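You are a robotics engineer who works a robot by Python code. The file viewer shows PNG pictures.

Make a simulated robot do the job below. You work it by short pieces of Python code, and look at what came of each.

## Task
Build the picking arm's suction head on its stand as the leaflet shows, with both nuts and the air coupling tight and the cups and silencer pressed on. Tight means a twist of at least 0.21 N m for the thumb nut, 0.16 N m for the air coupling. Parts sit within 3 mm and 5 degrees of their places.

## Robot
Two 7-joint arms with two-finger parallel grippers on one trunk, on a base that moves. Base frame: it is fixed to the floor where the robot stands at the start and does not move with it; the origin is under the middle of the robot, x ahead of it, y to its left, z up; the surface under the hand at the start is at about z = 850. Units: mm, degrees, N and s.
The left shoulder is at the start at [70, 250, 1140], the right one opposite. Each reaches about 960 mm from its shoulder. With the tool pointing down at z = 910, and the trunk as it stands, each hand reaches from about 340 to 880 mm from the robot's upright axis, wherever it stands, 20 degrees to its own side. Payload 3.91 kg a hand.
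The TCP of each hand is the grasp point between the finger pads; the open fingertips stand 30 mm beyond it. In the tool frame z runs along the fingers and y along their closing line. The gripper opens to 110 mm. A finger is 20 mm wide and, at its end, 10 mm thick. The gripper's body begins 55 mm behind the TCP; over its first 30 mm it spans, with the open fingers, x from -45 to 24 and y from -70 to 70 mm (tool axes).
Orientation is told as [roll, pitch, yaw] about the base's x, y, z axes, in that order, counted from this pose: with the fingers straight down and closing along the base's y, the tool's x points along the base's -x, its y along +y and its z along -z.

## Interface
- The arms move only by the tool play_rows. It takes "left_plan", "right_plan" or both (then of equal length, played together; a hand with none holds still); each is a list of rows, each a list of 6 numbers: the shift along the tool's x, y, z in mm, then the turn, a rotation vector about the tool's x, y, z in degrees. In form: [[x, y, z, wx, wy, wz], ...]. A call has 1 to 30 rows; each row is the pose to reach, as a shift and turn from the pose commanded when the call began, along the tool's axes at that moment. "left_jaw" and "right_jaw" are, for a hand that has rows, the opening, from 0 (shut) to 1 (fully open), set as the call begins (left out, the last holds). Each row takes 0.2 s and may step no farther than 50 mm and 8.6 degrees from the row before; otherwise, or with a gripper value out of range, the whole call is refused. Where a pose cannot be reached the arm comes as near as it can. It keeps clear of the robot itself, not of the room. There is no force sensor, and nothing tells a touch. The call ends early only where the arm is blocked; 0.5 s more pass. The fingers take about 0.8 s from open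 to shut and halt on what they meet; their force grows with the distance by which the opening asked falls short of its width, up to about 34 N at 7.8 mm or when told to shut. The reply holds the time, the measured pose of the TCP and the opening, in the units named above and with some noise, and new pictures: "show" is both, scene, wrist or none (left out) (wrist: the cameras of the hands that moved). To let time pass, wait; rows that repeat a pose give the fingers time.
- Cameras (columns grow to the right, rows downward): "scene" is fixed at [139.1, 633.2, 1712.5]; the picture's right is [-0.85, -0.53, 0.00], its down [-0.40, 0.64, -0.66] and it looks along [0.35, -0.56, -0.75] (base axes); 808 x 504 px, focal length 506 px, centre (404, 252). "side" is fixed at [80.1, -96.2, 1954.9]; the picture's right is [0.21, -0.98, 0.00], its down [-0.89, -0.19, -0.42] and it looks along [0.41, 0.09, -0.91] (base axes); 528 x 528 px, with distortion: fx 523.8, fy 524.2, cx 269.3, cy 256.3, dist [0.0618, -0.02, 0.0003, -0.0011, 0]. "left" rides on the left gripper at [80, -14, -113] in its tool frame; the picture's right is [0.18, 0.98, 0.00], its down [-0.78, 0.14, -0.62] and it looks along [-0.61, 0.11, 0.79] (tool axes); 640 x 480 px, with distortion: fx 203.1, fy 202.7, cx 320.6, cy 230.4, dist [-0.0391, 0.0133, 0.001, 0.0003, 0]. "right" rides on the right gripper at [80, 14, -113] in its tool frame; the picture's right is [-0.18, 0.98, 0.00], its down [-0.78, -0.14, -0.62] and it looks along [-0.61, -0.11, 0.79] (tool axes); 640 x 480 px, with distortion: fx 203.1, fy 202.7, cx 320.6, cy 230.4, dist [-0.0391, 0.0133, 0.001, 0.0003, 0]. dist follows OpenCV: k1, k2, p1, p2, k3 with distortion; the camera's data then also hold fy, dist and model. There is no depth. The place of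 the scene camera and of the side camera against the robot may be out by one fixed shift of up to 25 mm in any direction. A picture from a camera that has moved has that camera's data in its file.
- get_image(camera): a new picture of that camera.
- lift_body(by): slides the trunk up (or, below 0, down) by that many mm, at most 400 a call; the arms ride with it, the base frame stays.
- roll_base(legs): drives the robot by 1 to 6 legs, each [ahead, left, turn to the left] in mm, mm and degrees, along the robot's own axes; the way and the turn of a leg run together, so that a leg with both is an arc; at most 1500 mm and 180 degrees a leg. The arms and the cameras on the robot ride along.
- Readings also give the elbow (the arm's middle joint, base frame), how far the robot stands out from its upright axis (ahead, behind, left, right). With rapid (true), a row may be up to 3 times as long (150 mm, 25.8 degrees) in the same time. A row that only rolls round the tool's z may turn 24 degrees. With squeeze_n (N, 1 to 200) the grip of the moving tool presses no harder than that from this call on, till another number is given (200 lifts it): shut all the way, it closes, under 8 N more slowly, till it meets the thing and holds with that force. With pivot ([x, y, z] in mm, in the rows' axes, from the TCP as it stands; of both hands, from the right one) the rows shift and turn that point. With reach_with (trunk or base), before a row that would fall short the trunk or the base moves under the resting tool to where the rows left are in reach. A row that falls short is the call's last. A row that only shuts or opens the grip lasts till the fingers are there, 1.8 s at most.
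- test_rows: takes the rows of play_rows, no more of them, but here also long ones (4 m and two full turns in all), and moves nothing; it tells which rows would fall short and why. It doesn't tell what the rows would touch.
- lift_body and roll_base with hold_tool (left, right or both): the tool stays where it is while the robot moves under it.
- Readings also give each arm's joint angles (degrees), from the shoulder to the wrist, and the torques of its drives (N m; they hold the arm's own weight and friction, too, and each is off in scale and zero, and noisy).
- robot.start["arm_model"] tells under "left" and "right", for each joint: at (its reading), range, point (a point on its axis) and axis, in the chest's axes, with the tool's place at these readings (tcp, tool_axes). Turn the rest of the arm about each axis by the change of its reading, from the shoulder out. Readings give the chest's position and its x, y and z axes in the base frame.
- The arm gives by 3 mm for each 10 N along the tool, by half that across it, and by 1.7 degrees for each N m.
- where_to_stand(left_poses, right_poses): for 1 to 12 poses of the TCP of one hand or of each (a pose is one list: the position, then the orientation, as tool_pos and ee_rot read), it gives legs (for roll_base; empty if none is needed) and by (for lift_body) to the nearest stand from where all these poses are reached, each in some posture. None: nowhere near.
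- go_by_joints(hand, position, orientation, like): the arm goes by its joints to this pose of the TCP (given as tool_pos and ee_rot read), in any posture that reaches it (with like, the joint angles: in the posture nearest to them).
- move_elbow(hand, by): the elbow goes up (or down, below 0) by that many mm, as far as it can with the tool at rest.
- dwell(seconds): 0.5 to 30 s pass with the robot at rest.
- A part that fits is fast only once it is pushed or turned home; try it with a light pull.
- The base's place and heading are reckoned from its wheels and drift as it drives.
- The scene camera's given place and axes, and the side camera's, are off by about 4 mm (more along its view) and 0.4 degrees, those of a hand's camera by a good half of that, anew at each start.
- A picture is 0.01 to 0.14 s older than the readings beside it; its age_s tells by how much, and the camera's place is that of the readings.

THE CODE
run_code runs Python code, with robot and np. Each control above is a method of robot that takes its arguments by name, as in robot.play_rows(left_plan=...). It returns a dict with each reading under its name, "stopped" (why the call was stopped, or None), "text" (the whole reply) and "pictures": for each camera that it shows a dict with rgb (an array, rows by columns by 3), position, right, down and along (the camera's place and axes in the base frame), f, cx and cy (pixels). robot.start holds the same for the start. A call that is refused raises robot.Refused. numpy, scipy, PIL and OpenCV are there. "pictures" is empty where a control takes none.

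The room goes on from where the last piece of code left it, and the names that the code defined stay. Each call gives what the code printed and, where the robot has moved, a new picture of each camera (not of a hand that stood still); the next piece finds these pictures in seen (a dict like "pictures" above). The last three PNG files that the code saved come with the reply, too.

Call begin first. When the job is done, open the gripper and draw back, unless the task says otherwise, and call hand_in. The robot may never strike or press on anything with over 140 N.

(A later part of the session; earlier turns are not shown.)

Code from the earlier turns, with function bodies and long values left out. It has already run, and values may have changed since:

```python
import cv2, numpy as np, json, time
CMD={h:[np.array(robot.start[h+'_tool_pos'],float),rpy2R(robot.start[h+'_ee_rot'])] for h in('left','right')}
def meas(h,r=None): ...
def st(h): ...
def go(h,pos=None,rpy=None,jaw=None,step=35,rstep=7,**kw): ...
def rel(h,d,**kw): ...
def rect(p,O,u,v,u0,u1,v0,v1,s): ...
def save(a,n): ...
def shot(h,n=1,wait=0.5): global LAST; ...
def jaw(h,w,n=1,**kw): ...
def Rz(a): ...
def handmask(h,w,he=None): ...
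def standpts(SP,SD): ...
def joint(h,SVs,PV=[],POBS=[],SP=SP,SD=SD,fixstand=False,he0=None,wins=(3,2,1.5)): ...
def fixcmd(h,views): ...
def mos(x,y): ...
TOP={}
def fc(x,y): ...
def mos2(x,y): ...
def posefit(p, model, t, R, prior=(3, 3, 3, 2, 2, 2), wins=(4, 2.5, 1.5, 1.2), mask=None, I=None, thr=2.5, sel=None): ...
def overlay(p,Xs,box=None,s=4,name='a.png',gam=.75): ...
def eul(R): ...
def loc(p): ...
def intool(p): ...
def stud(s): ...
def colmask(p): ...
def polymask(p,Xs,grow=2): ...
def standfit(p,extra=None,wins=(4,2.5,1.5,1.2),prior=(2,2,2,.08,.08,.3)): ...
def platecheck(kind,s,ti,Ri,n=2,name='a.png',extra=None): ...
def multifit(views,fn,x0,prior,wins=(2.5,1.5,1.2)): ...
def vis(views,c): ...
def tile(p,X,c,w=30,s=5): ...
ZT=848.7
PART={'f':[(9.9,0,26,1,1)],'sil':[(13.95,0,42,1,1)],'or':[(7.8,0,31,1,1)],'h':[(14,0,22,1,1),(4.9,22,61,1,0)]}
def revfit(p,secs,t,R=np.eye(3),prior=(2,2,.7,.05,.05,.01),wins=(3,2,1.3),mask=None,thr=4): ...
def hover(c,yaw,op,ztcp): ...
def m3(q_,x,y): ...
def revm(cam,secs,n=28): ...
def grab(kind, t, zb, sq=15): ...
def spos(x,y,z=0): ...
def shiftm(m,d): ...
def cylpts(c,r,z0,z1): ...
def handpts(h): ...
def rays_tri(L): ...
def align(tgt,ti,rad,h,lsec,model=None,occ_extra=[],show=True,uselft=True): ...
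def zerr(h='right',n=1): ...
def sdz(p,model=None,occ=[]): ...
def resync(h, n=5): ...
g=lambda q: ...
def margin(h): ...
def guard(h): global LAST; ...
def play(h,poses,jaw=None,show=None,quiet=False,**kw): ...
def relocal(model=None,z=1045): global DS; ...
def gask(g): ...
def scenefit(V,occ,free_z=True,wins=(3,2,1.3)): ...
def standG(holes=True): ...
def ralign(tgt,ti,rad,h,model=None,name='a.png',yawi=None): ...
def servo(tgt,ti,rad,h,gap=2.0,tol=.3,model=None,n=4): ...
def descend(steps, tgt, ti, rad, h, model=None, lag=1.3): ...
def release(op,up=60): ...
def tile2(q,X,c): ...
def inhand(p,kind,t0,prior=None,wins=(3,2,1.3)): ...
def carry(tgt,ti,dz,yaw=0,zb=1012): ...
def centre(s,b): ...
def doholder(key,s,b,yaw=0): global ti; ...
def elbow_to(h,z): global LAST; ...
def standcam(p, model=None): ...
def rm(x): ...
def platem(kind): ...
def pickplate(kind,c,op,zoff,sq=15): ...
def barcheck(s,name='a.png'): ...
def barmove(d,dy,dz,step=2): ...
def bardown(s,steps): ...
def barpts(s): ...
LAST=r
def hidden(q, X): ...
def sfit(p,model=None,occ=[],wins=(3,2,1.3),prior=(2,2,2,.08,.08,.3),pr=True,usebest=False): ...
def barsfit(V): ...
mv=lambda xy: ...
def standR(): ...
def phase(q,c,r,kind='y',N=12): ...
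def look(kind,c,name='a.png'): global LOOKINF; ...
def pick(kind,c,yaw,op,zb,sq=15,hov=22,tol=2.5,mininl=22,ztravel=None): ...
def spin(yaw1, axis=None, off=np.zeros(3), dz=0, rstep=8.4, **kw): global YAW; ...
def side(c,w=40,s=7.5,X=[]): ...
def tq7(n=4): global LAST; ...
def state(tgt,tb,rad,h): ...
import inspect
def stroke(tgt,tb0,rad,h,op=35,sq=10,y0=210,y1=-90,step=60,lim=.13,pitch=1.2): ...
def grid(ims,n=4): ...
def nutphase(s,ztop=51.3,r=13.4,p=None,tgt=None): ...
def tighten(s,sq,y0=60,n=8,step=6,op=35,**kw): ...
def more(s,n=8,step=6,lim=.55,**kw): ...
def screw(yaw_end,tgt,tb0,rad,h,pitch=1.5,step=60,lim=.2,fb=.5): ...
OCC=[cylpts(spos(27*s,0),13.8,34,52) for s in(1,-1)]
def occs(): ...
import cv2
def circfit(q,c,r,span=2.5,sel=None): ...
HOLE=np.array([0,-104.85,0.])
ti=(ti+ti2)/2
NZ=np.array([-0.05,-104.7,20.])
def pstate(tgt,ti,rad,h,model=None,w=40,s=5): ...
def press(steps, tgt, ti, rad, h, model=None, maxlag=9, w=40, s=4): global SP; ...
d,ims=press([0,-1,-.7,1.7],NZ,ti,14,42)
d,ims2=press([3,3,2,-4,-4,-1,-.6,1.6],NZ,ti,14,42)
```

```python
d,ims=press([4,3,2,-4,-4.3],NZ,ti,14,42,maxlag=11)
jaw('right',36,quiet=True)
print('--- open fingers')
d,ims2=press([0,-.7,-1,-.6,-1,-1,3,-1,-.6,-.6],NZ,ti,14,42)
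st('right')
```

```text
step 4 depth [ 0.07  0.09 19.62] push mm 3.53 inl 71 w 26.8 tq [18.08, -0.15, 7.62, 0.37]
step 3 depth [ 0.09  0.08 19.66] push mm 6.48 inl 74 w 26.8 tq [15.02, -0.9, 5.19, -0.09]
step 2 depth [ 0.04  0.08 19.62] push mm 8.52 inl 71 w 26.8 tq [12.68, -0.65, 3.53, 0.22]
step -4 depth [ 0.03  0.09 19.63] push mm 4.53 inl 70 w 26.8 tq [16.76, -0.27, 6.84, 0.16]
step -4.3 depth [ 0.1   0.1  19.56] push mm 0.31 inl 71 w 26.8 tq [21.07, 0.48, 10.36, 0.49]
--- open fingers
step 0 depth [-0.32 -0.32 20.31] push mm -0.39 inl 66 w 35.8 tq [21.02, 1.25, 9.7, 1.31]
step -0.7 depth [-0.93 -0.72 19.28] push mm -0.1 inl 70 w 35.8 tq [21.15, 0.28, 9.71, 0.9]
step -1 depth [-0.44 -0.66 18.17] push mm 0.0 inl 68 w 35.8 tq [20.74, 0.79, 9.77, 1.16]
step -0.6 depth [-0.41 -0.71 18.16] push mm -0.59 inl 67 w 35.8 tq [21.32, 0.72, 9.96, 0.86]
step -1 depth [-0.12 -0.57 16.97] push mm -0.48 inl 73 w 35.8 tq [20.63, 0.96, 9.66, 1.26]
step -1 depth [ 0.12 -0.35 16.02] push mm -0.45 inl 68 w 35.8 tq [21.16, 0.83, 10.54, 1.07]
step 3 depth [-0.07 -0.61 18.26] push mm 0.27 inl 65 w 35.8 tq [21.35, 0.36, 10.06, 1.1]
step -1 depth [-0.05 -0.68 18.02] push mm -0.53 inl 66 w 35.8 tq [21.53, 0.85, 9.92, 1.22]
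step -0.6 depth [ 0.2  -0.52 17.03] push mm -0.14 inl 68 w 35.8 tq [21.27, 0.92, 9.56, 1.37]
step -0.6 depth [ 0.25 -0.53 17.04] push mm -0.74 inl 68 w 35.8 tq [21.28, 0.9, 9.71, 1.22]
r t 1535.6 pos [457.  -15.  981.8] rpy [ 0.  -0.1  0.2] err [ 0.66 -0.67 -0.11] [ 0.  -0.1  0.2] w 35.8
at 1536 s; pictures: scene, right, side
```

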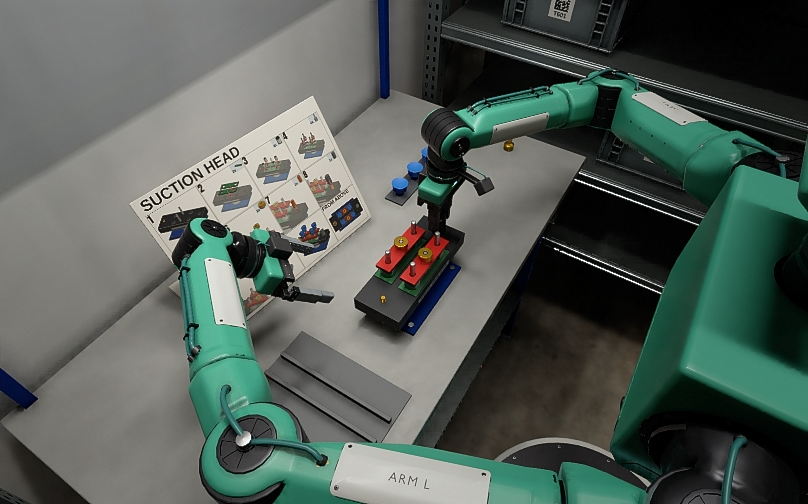

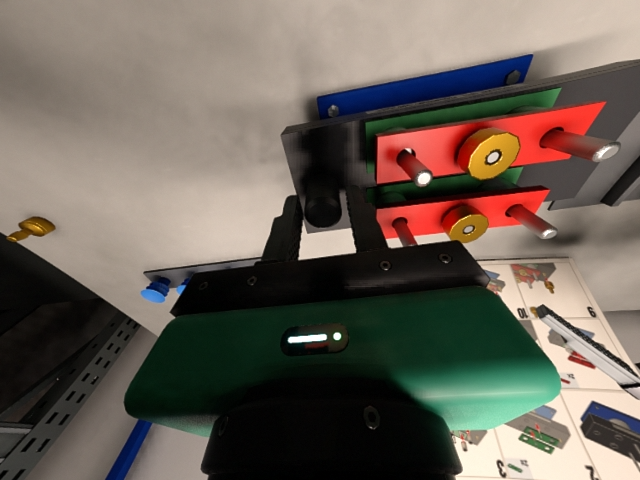

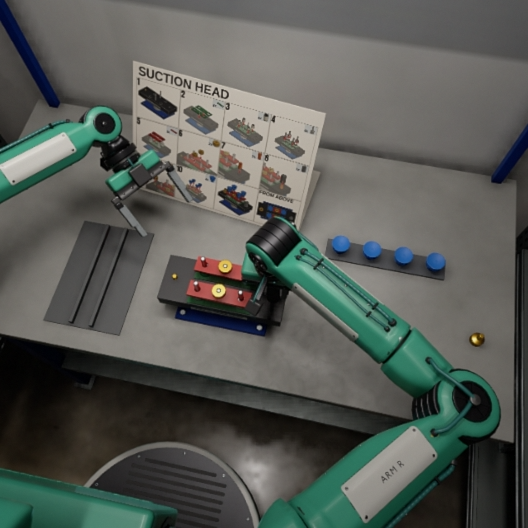

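```python
rel('right',[0,0,25],step=8,quiet=True);rel('right',[0,0,45],step=20,quiet=True)
OCC[-1]=cylpts(spos(*HOLE),14.2,0,43)
rel('left',[10,50,0],step=15)
c=TOP['cp'][:2]
go('right',[*CMD['right'][0][:2],1050],None,quiet=True)
go('right',[c[0]+20,c[1]+110,1040],None,quiet=True)
print(LAST['right_elbow'],margin('right'))
go('right',[c[0]+20,c[1]+70,960],None,jaw=60,quiet=True)
print(LAST['right_elbow'],margin('right'))
pA=shot('right',3);qA=loc(pA)
go('right',[c[0],c[1],960],None,quiet=True)
print(LAST['right_elbow'],margin('right'))
pB=shot('right',3);qB=loc(pB)
cc=np.array([c[0],c[1],ZT+18])
save(np.hstack([tile(qA,[],cc,w=35,s=10),tile(qB,[],cc,w=35,s=10)]),'a.png')
```

```text
l t 1539.6 pos [589.6 303.4 998.5] rpy [   0.1  -50.  -125.2] err [ 1.31  1.17 -0.09] [ 0.09 -0.04  0.02] w 109.9
     elbow [338.4, 589.6, 1166.6] margin 98 [81.2, 24.5, -88.6, 54.1, 134.5, -89.5, -98.5]
[134.0, -422.9, 1190.3] 78.30000000000001
[127.8, -421.8, 1170.6] 77.30000000000001
[103.8, -432.1, 1178.0] 66.30000000000001
at 1551 s; pictures: scene, right, left, side, a.png
```

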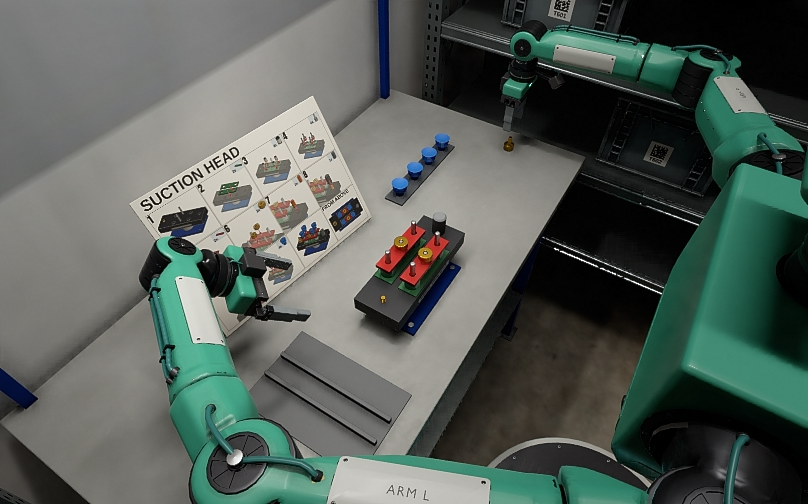

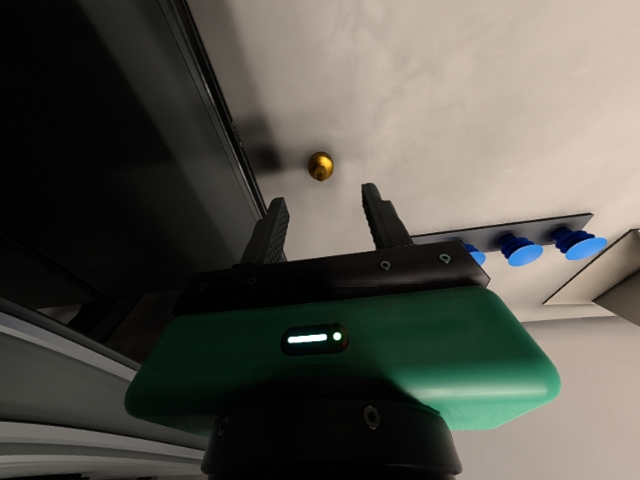

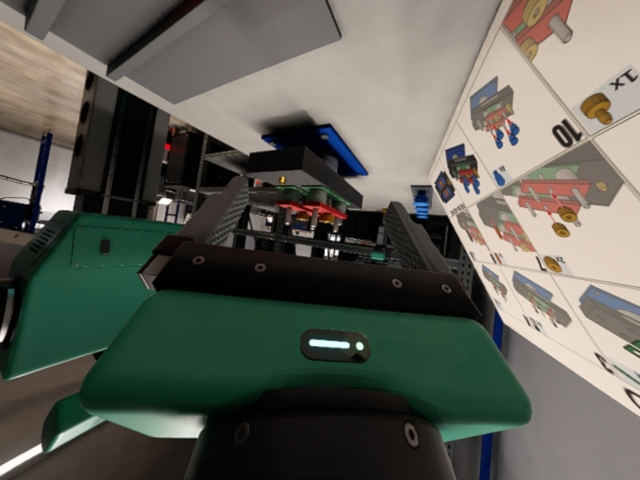

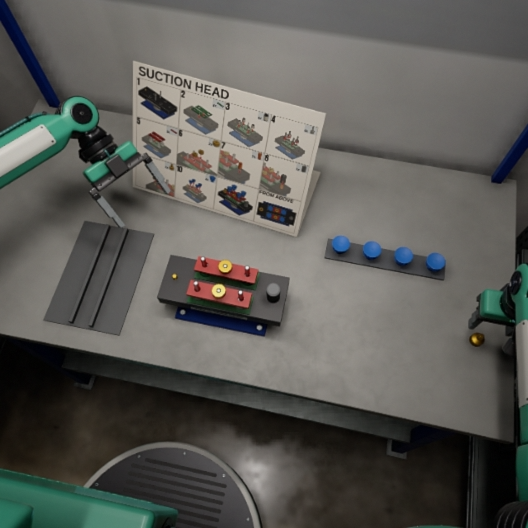

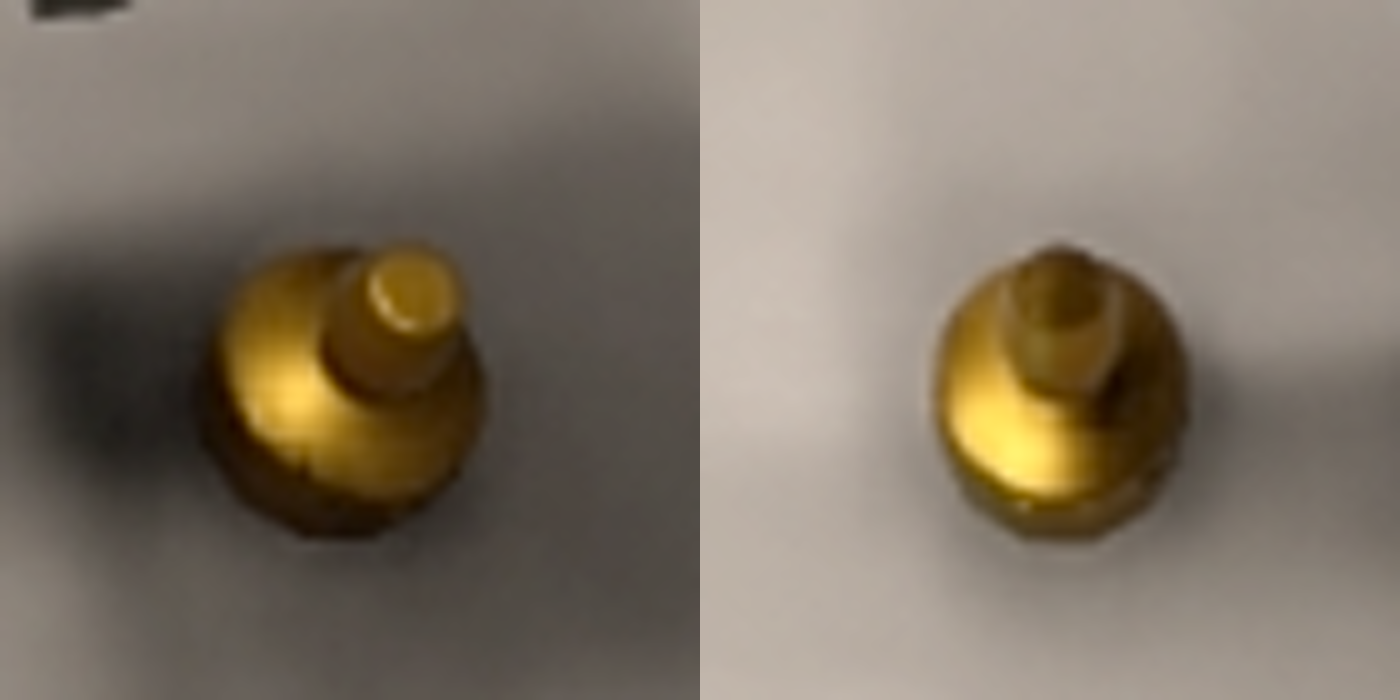

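```python
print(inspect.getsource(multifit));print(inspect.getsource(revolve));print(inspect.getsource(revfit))
go('right',[c[0]+50,c[1]+170,960],None,quiet=True)
go('right',[c[0]+50,c[1]+170,895],None,quiet=True)
pC=shot('right',4);qC=loc(pC)
go('right',[c[0]+50,c[1]+90,895],None,quiet=True)
pD=shot('right',4);qD=loc(pD)
go('right',[c[0]+50,c[1]+90,950],None,quiet=True)
print(LAST['right_elbow'],margin('right'))
def sideview(q,c,w=30,h0=-5,h1=50,s=12):
    v=np.array(q['position'])[:2]-c[:2];v/=np.linalg.norm(v);u=np.array([-v[1],v[0],0.])
    return np.asarray(rect(q,np.array([c[0],c[1],ZT+h1])-u*w,u,np.array([0,0,-1.]),0,2*w,0,h1-h0,s))
save(np.hstack([sideview(qC,cc),sideview(qD,cc)]),'a.png')
```

```text
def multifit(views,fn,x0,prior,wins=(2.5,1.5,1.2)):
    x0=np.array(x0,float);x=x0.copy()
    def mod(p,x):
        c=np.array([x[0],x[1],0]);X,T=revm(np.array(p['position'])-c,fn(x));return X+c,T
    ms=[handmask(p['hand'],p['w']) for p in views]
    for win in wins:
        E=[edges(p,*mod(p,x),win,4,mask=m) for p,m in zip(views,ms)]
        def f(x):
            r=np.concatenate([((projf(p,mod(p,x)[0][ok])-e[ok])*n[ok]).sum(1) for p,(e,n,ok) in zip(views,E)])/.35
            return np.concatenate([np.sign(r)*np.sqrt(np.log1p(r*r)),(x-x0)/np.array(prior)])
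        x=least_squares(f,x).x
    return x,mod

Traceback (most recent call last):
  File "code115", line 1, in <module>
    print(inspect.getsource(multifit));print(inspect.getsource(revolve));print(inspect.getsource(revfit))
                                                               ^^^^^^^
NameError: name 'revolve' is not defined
at 1551 s; pictures: none, as the robot has not moved
```

```python
go('right',[c[0]+50,c[1]+170,960],None,quiet=True)
go('right',[c[0]+50,c[1]+170,895],None,quiet=True)
pC=shot('right',4);qC=loc(pC)
go('right',[c[0]+50,c[1]+90,895],None,quiet=True)
pD=shot('right',4);qD=loc(pD)
go('right',[c[0]+50,c[1]+90,950],None,quiet=True)
print(LAST['right_elbow'],margin('right'))
def sideview(q,c,w=30,h0=-5,h1=50,s=12):
    v=np.array(q['position'])[:2]-c[:2];v/=np.linalg.norm(v);u=np.array([-v[1],v[0],0.])
    return np.asarray(rect(q,np.array([c[0],c[1],ZT+h1])-u*w,u,np.array([0,0,-1.]),0,2*w,0,h1-h0,s))
save(np.hstack([sideview(qC,cc),sideview(qD,cc)]),'a.png')
```

```text
[156.7, -406.9, 1166.9] 91.30000000000001
at 1559 s; pictures: scene, right, side, a.png
```

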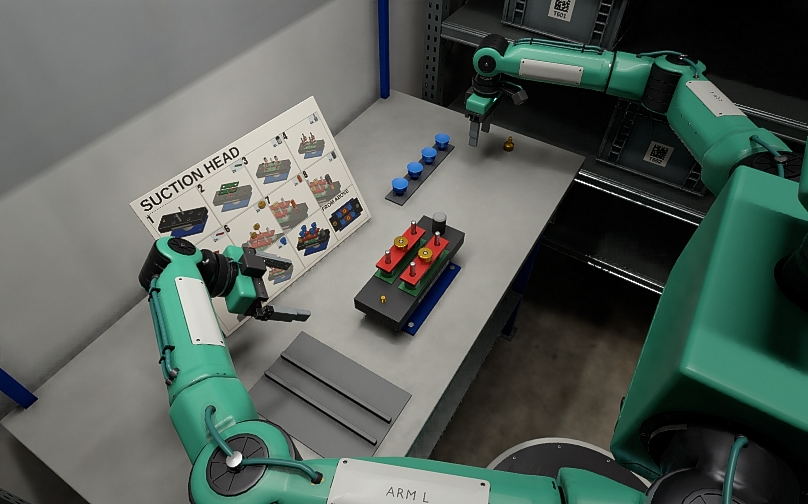

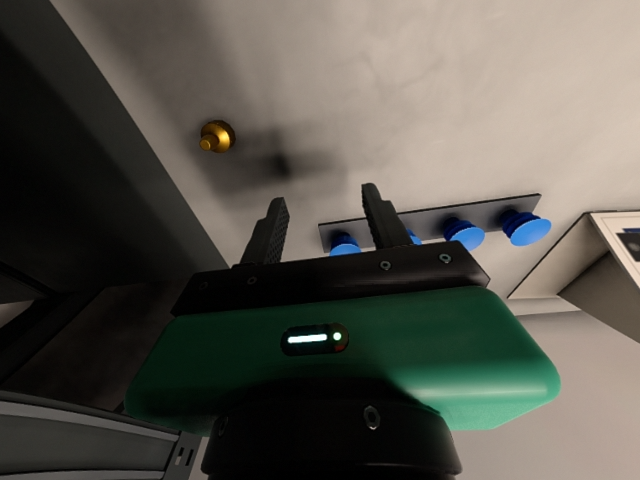

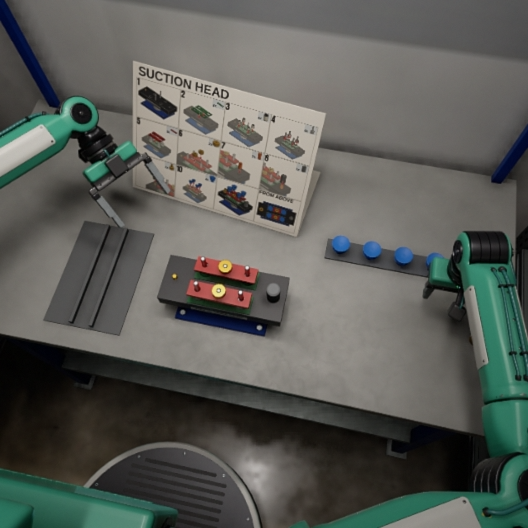

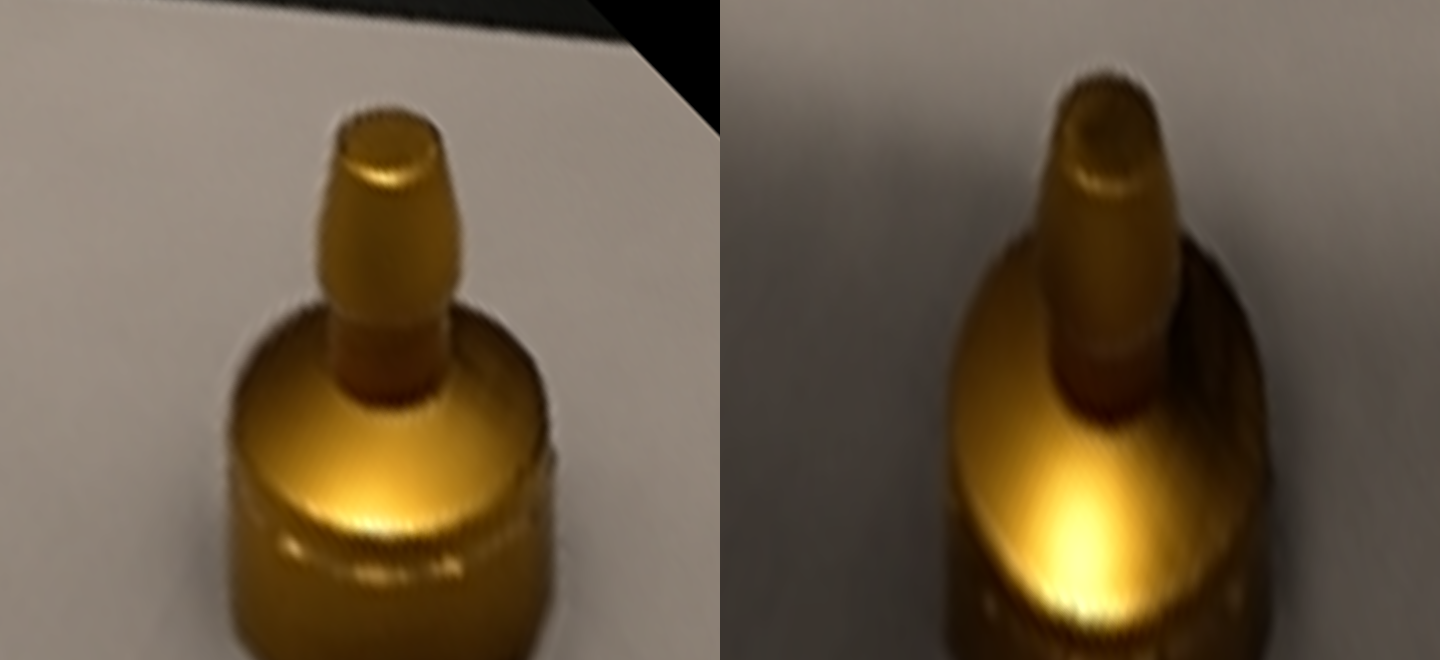

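```python
views=[qA,qB,qC,qD]
fn=lambda x:[(x[2],ZT+x[3],ZT+12,0,1),(x[4],ZT+x[5],ZT+x[5],3,0),(x[6],ZT+x[7],ZT+x[7],3,0)]
x,mod=multifit(views,fn,[c[0]-1,c[1]+2,13.5,0,13,15,4.4,38],[3,3,1,1.5,1,2,1,2],wins=(4,2.5,1.5,1.2))
print(x)
cc=np.array([x[0],x[1],ZT+18])
save(np.hstack([tile(q,[mod(q,x)[0]],cc,w=40,s=5.5) for q in views]),'a.png')
```

```text
[ 475.09 -449.51   13.67    0.65   13.19   15.36    4.29   37.35]
at 1559 s; pictures: a.png
```

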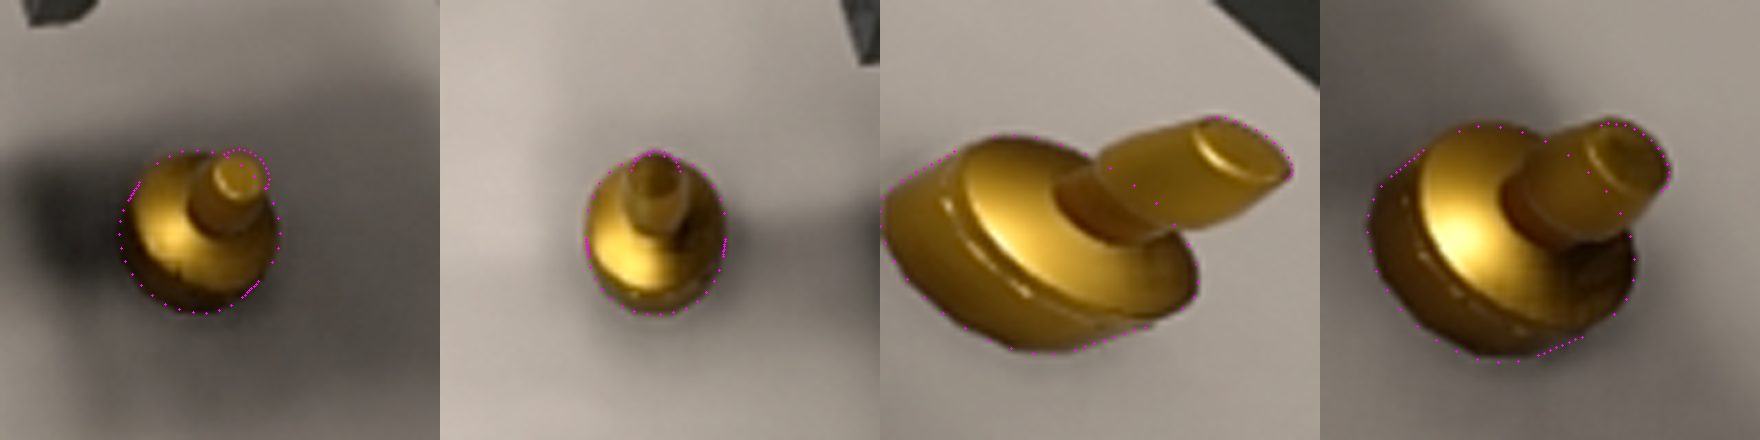

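```python
PART['cp']=[(13.6,0.3,12,0,1),(13.15,15.2,15.2,3,0),(4.3,37.3,37.3,1,0)]
c=x[:2].copy()
go('right',[c[0],c[1],950],None,jaw=44,quiet=True)
go('right',[c[0],c[1],ZT+33+20],None,step=15,quiet=True)
t,im=look('cp',c)
assert np.linalg.norm(t[:2]-c)<2.5
p0=grab('cp',np.array([t[0],t[1],ZT]),33,20)
ti,Ri,im1=inhand(p0,'cp',[0,0,33])
rel('right',[0,0,40],step=12,quiet=True)
p1=shot('right',2);ti2,Ri2,im2=inhand(p1,'cp',ti)
save(np.hstack([im,im1,im2]),'c.png')
ti=(ti+ti2)/2;print(LAST['right_elbow'],margin('right'))
```

```text
look [ 474.88 -449.34  848.48] d [-0.21  0.16 -0.42] 64 54 [0.09 0.04 0.14] free-cmd [-0.15 -1.49  0.68]
r t 1565.4 pos [ 475.8 -449.6  882.8] rpy [0.  0.1 0.2] err [ 0.92 -0.26  1.1 ] [-0.   0.1  0.2] w 27.5
inhand [-0.13  0.13 33.02] [-0.06 -0.45  0.  ] 66 54 [0.1  0.05 0.14] w 27.5
inhand [-0.18  0.14 33.11] [-0.09 -0.47  0.  ] 61 48 [0.11 0.06 0.14] w 27.5
[105.1, -432.7, 1168.3] 66.30000000000001
at 1568 s; pictures: scene, right, side, c.png
```

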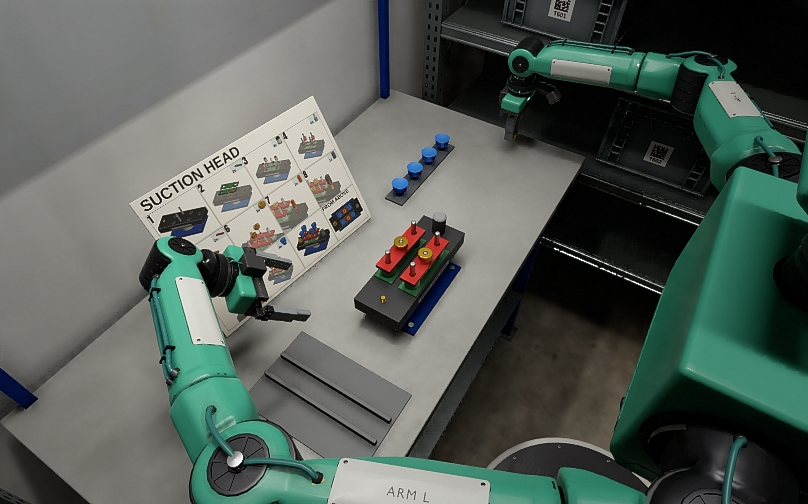

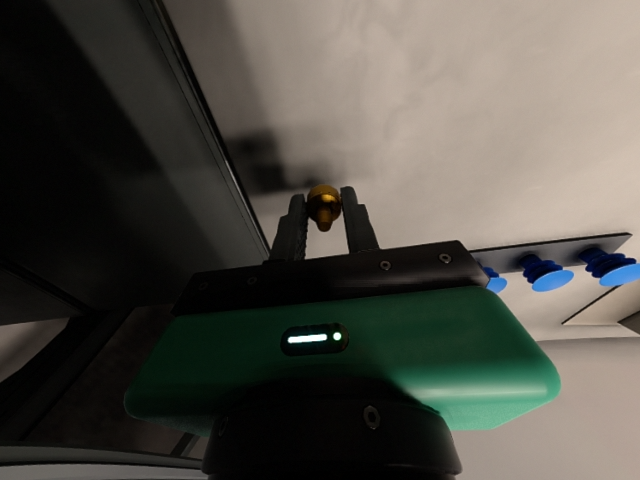

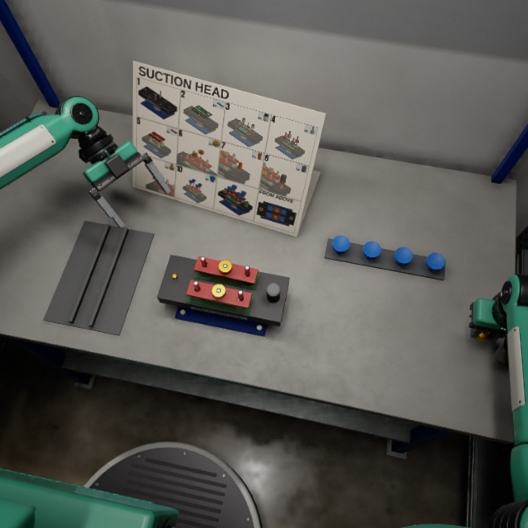

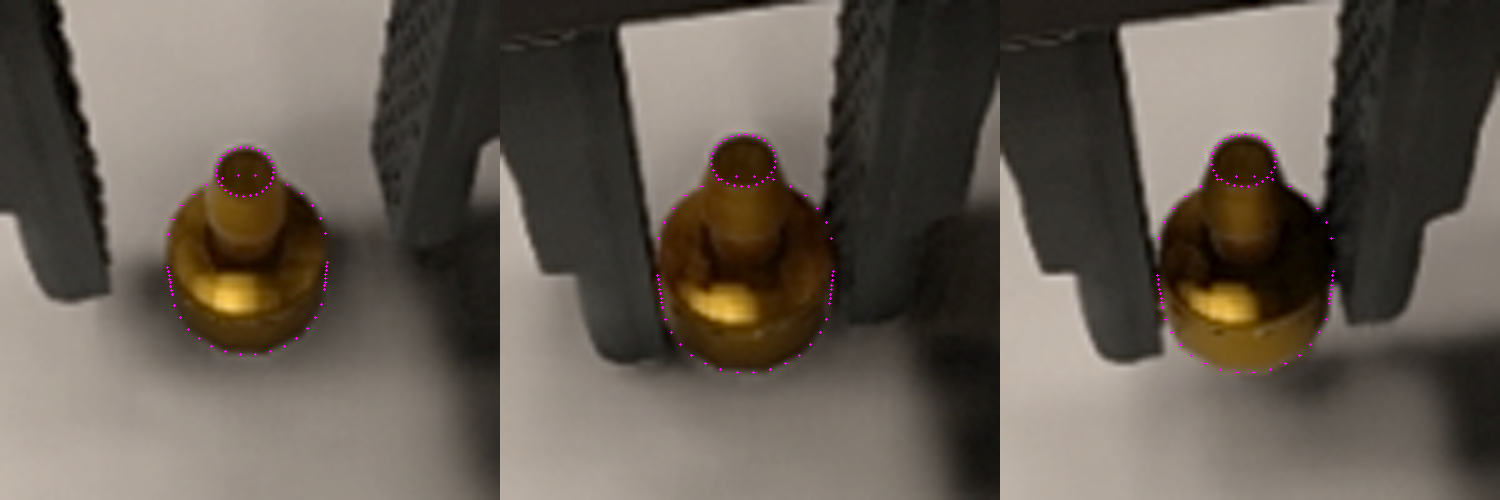

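```python
tb=ti.copy()
STUB=np.array([0,104.,9.]);W=spos(*STUB)
go('right',[CMD['right'][0][0],-380,1000],None,quiet=True)
go('right',[470,-300,1055],None,quiet=True)
go('right',[W[0],W[1],1055],None,quiet=True)
elbow_to('right',1300)
go('right',[W[0],W[1],W[2]+33+42],None,quiet=True,step=15);YAW=0
print(LAST['right_joint angles'],LAST['right_elbow'])
def stubview():
    p=shot('right',3);tp,Rp=loc(p)['loc'];b=tp+Rp@tb
    q,t,R,inf=sfit(p,occ=[cylpts(b,14,0,20)]+occs())
    c=t+R@STUB
    im=np.asarray(rect(q,c+[15,15,0],np.array([0,-1.,0]),np.array([-1.,0,0]),0,30,0,30,15)).copy()
    cv2.circle(im,(225,225),int(5*15),(255,0,255),1)
    return (q,t,R),im
SV=[];ims=[]
for y in [0,90,190]:
    if y!=YAW: spin(y,rstep=20)
    v,im=stubview();SV.append(v);ims.append(im);print(LAST['right_joint angles'])
ims.append(side(W+[0,0,15],w=45,s=5))
save(np.hstack(ims),'a.png')
```

```text
elbow [354.6, -164.4, 1196.7] [86.2, 17.8, -81.2, 96.5, 87.1, -98.0, 77.9] None 343.3
[82.5, 18.1, -83.3, 96.5, 83.2, -95.0, 77.4] [354.2, -165.5, 1172.0]
  stand r d [-0.34  1.06  1.23] [-0.02 -0.01 -0.31] 127 80 [0.04 0.06 0.1 ]
[82.6, 18.1, -83.3, 96.5, 83.2, -95.0, 77.4]
  stand r d [-0.4   0.47  3.05] [-0.06  0.05 -0.48] 73 37 [0.06 0.08 0.2 ]
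[84.2, 18.1, -85.7, 96.5, 84.5, -93.2, -11.9]
  stand r d [-0.93  0.49  1.67] [ 0.06 -0.04 -0.04] 122 72 [0.04 0.06 0.1 ]
[85.8, 18.2, -87.7, 96.4, 85.8, -91.5, -112.0]
at 1588 s; pictures: scene, right, side, a.png
```

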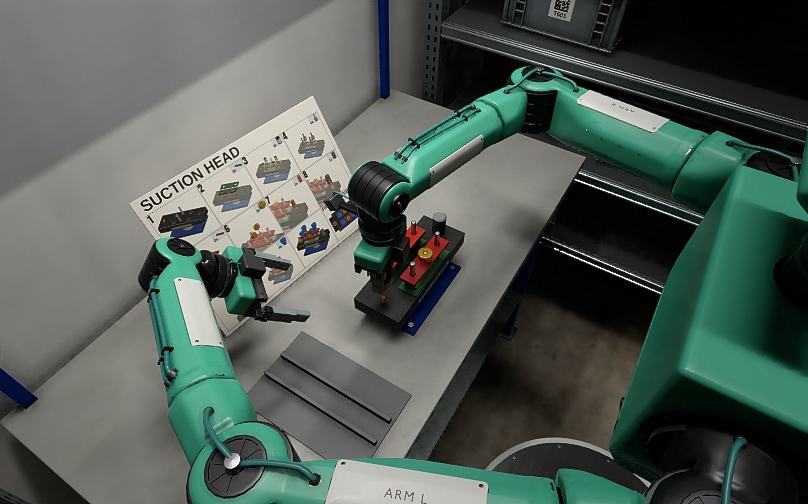

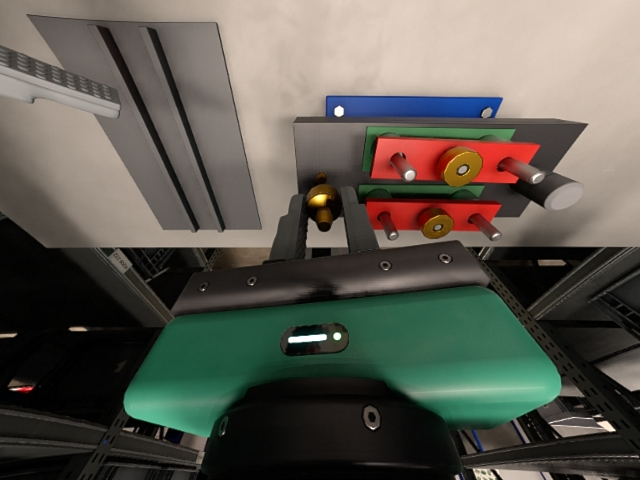

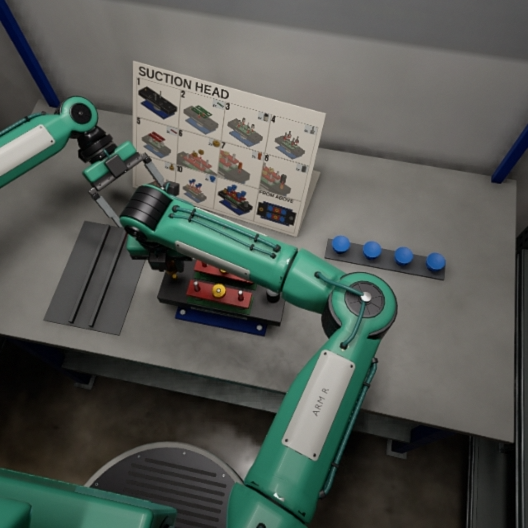

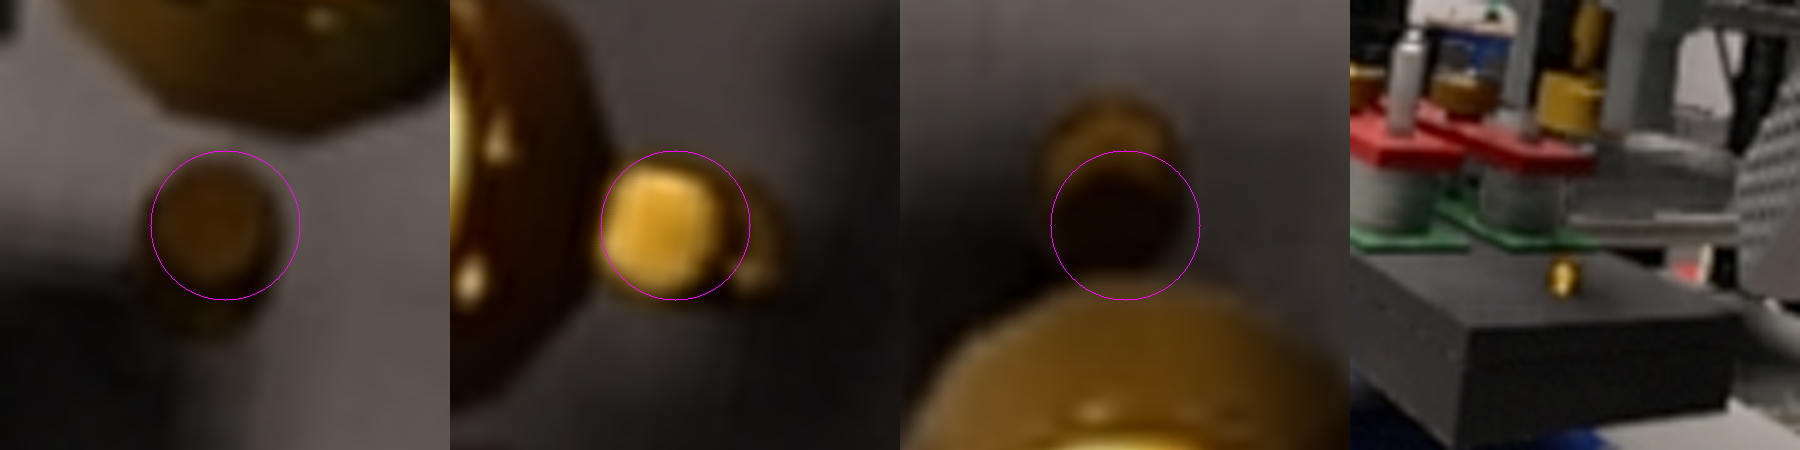

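```python
STUB=np.array([0,105.,9.]);W=spos(*STUB)
spin(205,rstep=20)
rel('right',[0,1,-30],step=10,quiet=True);rel('right',[0,0,-4],step=4,quiet=True)
d,im=servo(STUB,tb,14,20,gap=2.0,tol=.3)
s0=side(W+[0,0,5],w=30,s=10)
d,im2=descend([2,1.5,1.5,1,1,1,1,1,1],STUB,tb,14,20,lag=1.0)
save(np.hstack([im,s0,side(W+[0,0,5],w=30,s=10)]),'a.png');st('right')
```

```text
stand r d [-1.01  0.47  0.77] [-0.06 -0.04 -0.05] 94 53 [0.04 0.07 0.1 ]
  move [-1.34  0.74 -7.27]
  stand r d [-0.63 -0.1   0.56] [-0.01  0.06 -0.24] 89 46 [0.05 0.08 0.1 ]
  move [ 0.56 -0.46 -2.12]
  stand r d [-0.44 -0.37  0.7 ] [ 0.01  0.09 -0.27] 92 49 [0.05 0.07 0.1 ]
  move [ 0.33 -0.34 -1.82]
  stand r d [-1.24  0.18  0.78] [-0.07 -0.03 -0.09] 93 52 [0.04 0.07 0.1 ]
  move [-1.11  0.5  -2.07]
  stand r d [-0.39  0.22  1.19] [-0.02  0.05 -0.3 ] 94 49 [0.05 0.08 0.1 ]
  move [ 1.08  0.12 -1.49]
  stand r d [-0.38  0.23  1.15] [-0.03  0.04 -0.28] 93 51 [0.05 0.07 0.1 ]
  move [ 1.05  0.13 -1.54]
  stand r d [-1.09  0.11 -0.46] [-0.08 -0.02 -0.12] 92 53 [0.04 0.06 0.1 ]
  move [ 0.02  0.02 -1.25]
     depth -1.25 lag 1.71 tq [23.91, -1.78, 9.67, 1.08, 0.57, -0.16, 0.12]
r t 1598.1 pos [455.9 194.2 969.5] rpy [   0.2   -0.1 -155.2] err [ 0.26 -0.86  0.79] [-0.22  0.01 -0.2 ] w 27.5
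at 1598 s; pictures: scene, right, side, a.png
```

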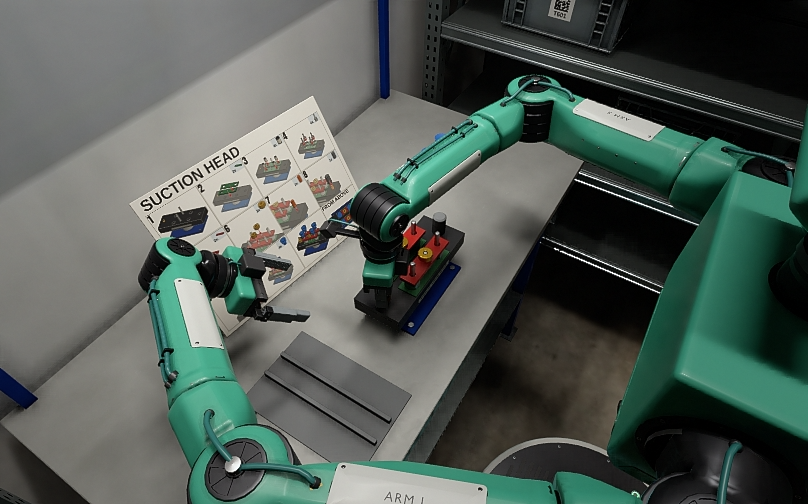

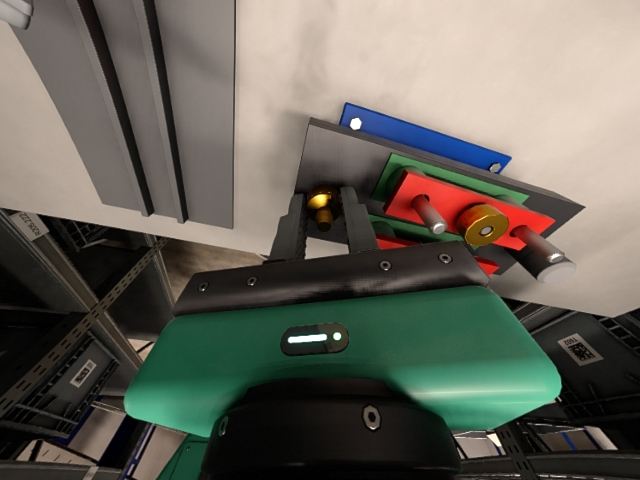

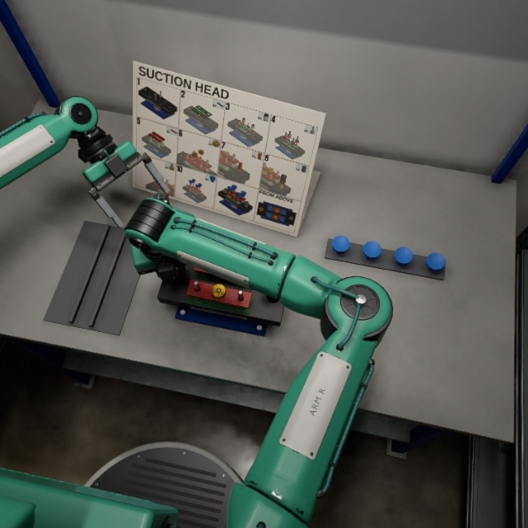

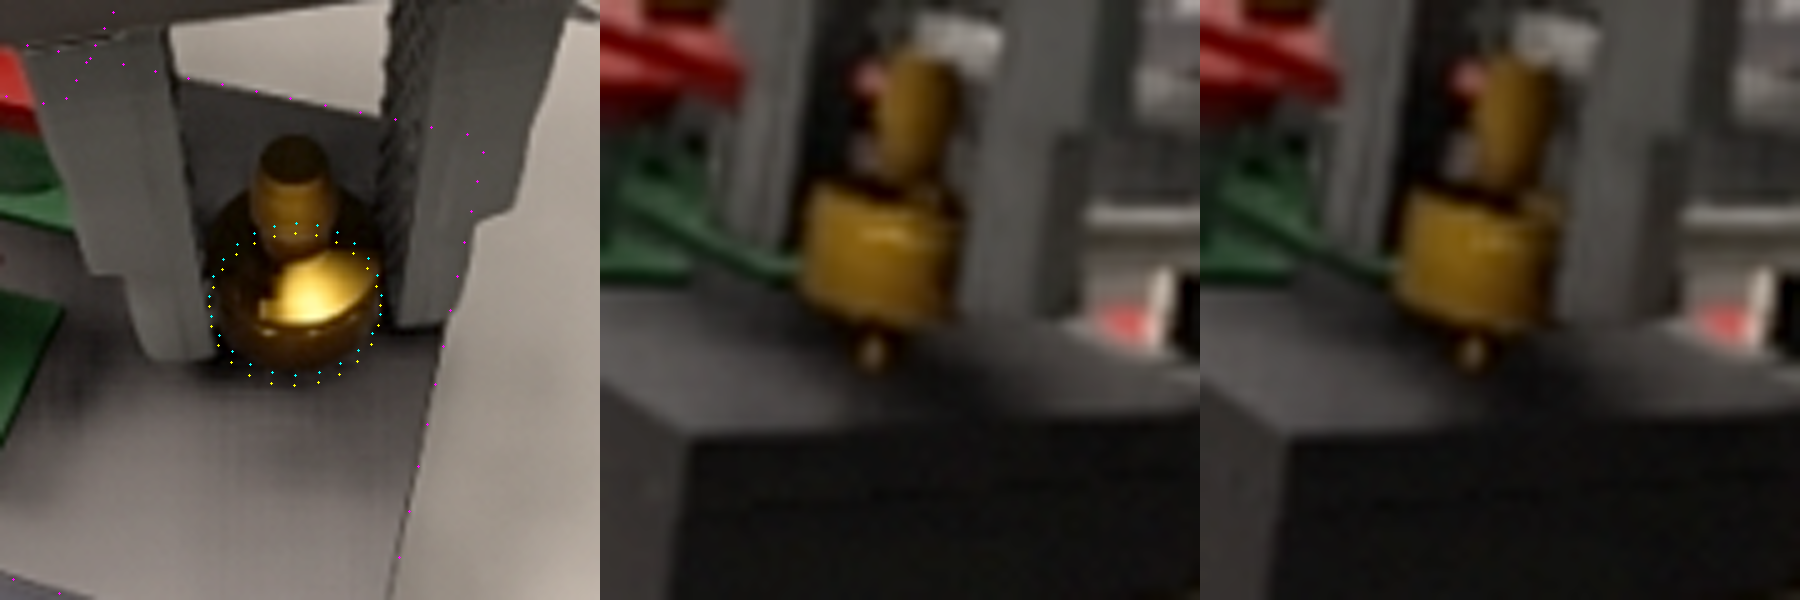

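```python
p=shot('right',3);tp,Rp=loc(p)['loc'];b=tp+Rp@tb
for pr in [(2,2,2,.08,.08,.3),(2,2,2,.05,.05,.05)]:
    q,t,R,inf=sfit(p,occ=[cylpts(b,14,0,38)]+occs(),prior=pr);print(t+R@STUB-b)
print(inf.keys())
im=overlay(q,[inf['X']],box=[260,80,620,300],s=4,name=None);save(im,'a.png')
print(p['free'][0]-p['cmd'][0])
```

```text
stand r d [-1.08  0.02  0.32] [-0.08  0.01 -0.11] 87 45 [0.04 0.08 0.12]
[ 0.01 -0.07 -0.47]
  stand r d [-0.88  0.16  0.54] [-0.01  0.02 -0.29] 88 48 [0.04 0.07 0.1 ]
[ 0.54  0.06 -0.13]
dict_keys(['n', 'inl', 'sd', 'X'])
[ 0.47 -0.75 -0.51]
at 1599 s; pictures: scene, side, a.png
```

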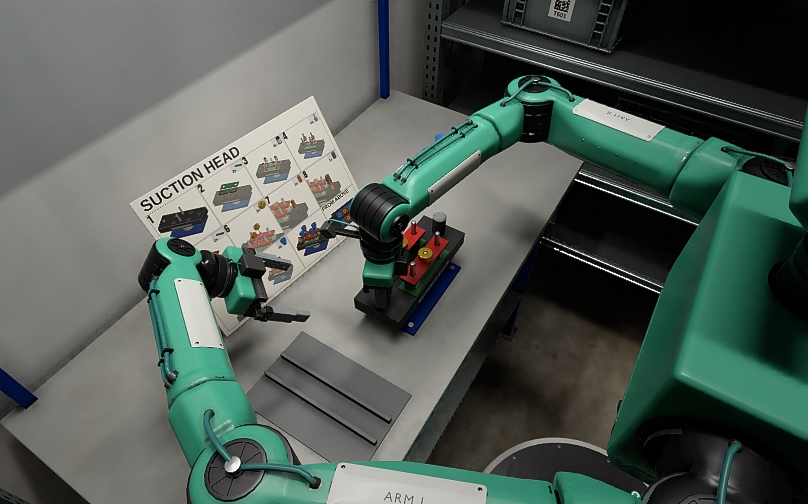

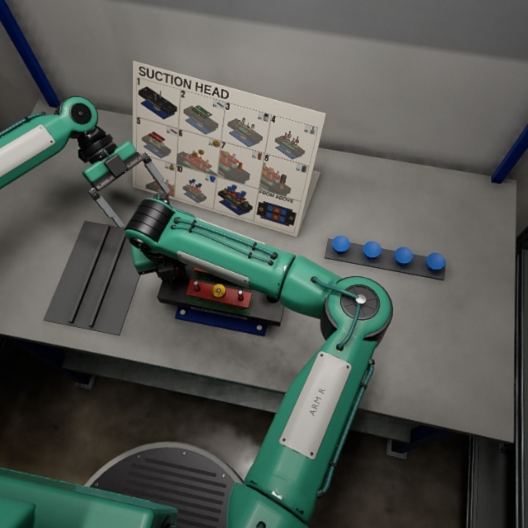

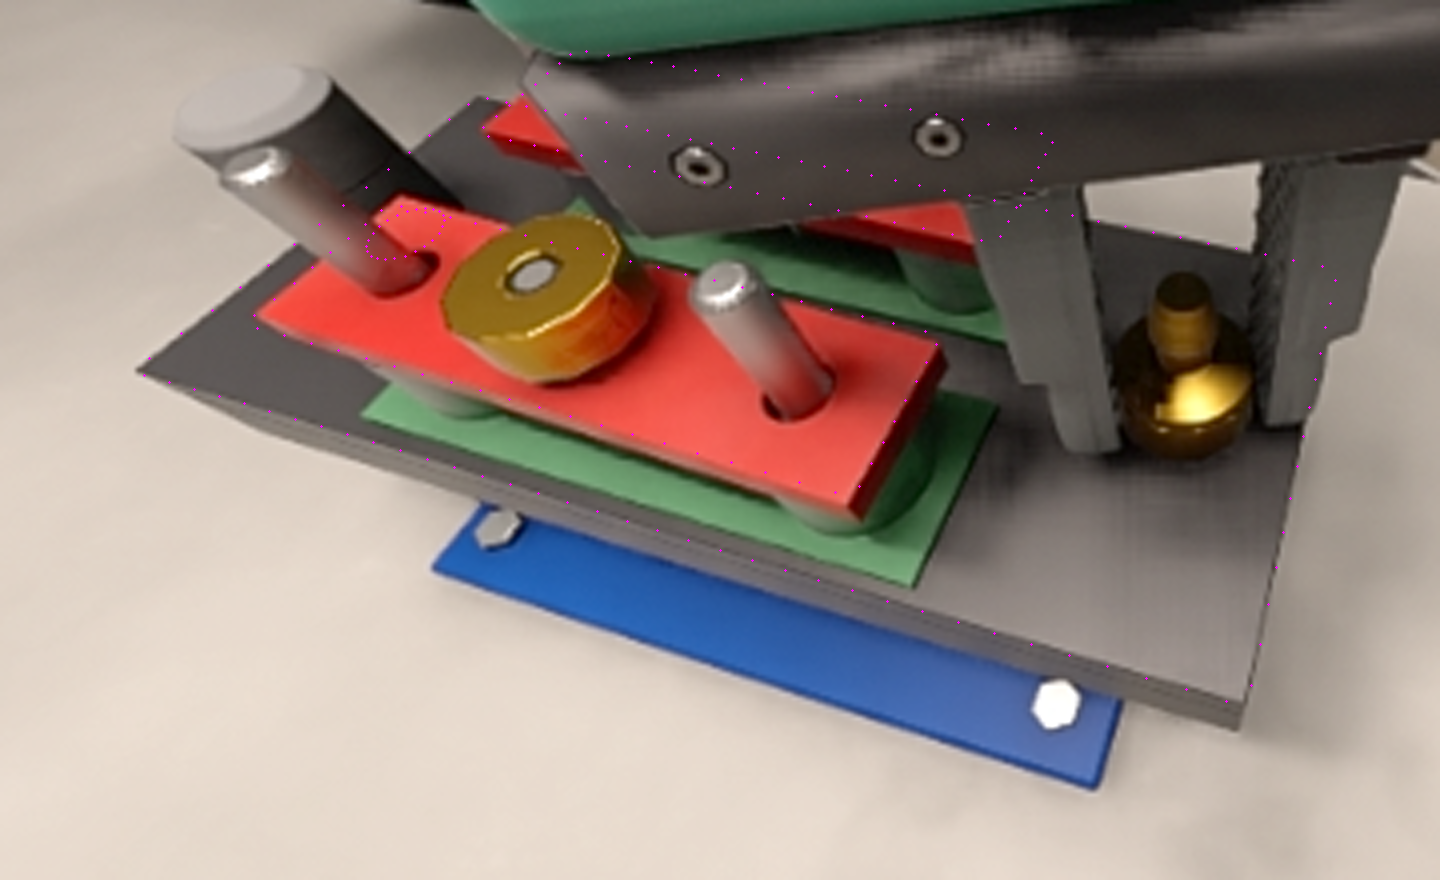

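```python
sfit.__defaults__=(None,[],(3,2,1.3),(2,2,2,.05,.05,.07),True,False)
rel('right',[.25,0,0],quiet=True)
z0=None
for i in range(9):
    rel('right',[0,0,-1],quiet=True)
    d,_=ralign(STUB,tb,14,38,name=None);m=meas('right')[0]
    print('   cmd z',round(CMD['right'][0][2],1),'meas',m,'tq',LAST['right_joint torques'][:4])
    if m[2]-CMD['right'][0][2]>2.0: break
save(side(W+[0,0,5],w=30,s=10),'a.png')
```

```text
stand r d [-0.89  0.23  0.63] [-0.01 -0.01 -0.13] 83 53 [0.04 0.06 0.1 ]
  move [-0.04  0.09  0.96]
   cmd z 967.7 meas [456.6 194.5 967.9] tq [23.9, -1.32, 9.93, 1.21]
  stand r d [-0.66  0.64  0.92] [-0.01  0.02 -0.24] 84 47 [0.05 0.07 0.1 ]
  move [0.39 0.51 2.25]
   cmd z 966.7 meas [455.4 195.1 965.8] tq [23.77, -1.67, 10.18, 1.47]
  stand r d [-0.81  0.6   1.18] [-0.01  0.02 -0.21] 87 47 [0.04 0.07 0.09]
  move [0.21 0.44 3.51]
   cmd z 965.7 meas [457.4 194.8 965.8] tq [24.09, -1.63, 9.67, 0.97]
  stand r d [-0.8   0.62  0.19] [-0.01  0.03 -0.22] 88 48 [0.04 0.07 0.1 ]
  move [0.24 0.46 3.53]
   cmd z 964.7 meas [457.4 194.8 965.8] tq [22.9, -1.15, 9.21, 1.07]
  stand r d [-0.81  0.63 -0.77] [-0.01  0.02 -0.21] 88 47 [0.04 0.07 0.1 ]
  move [0.22 0.46 3.57]
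   cmd z 963.7 meas [457.4 194.8 965.8] tq [22.2, -1.56, 7.99, 0.82]
at 1604 s; pictures: scene, right, side, a.png
```

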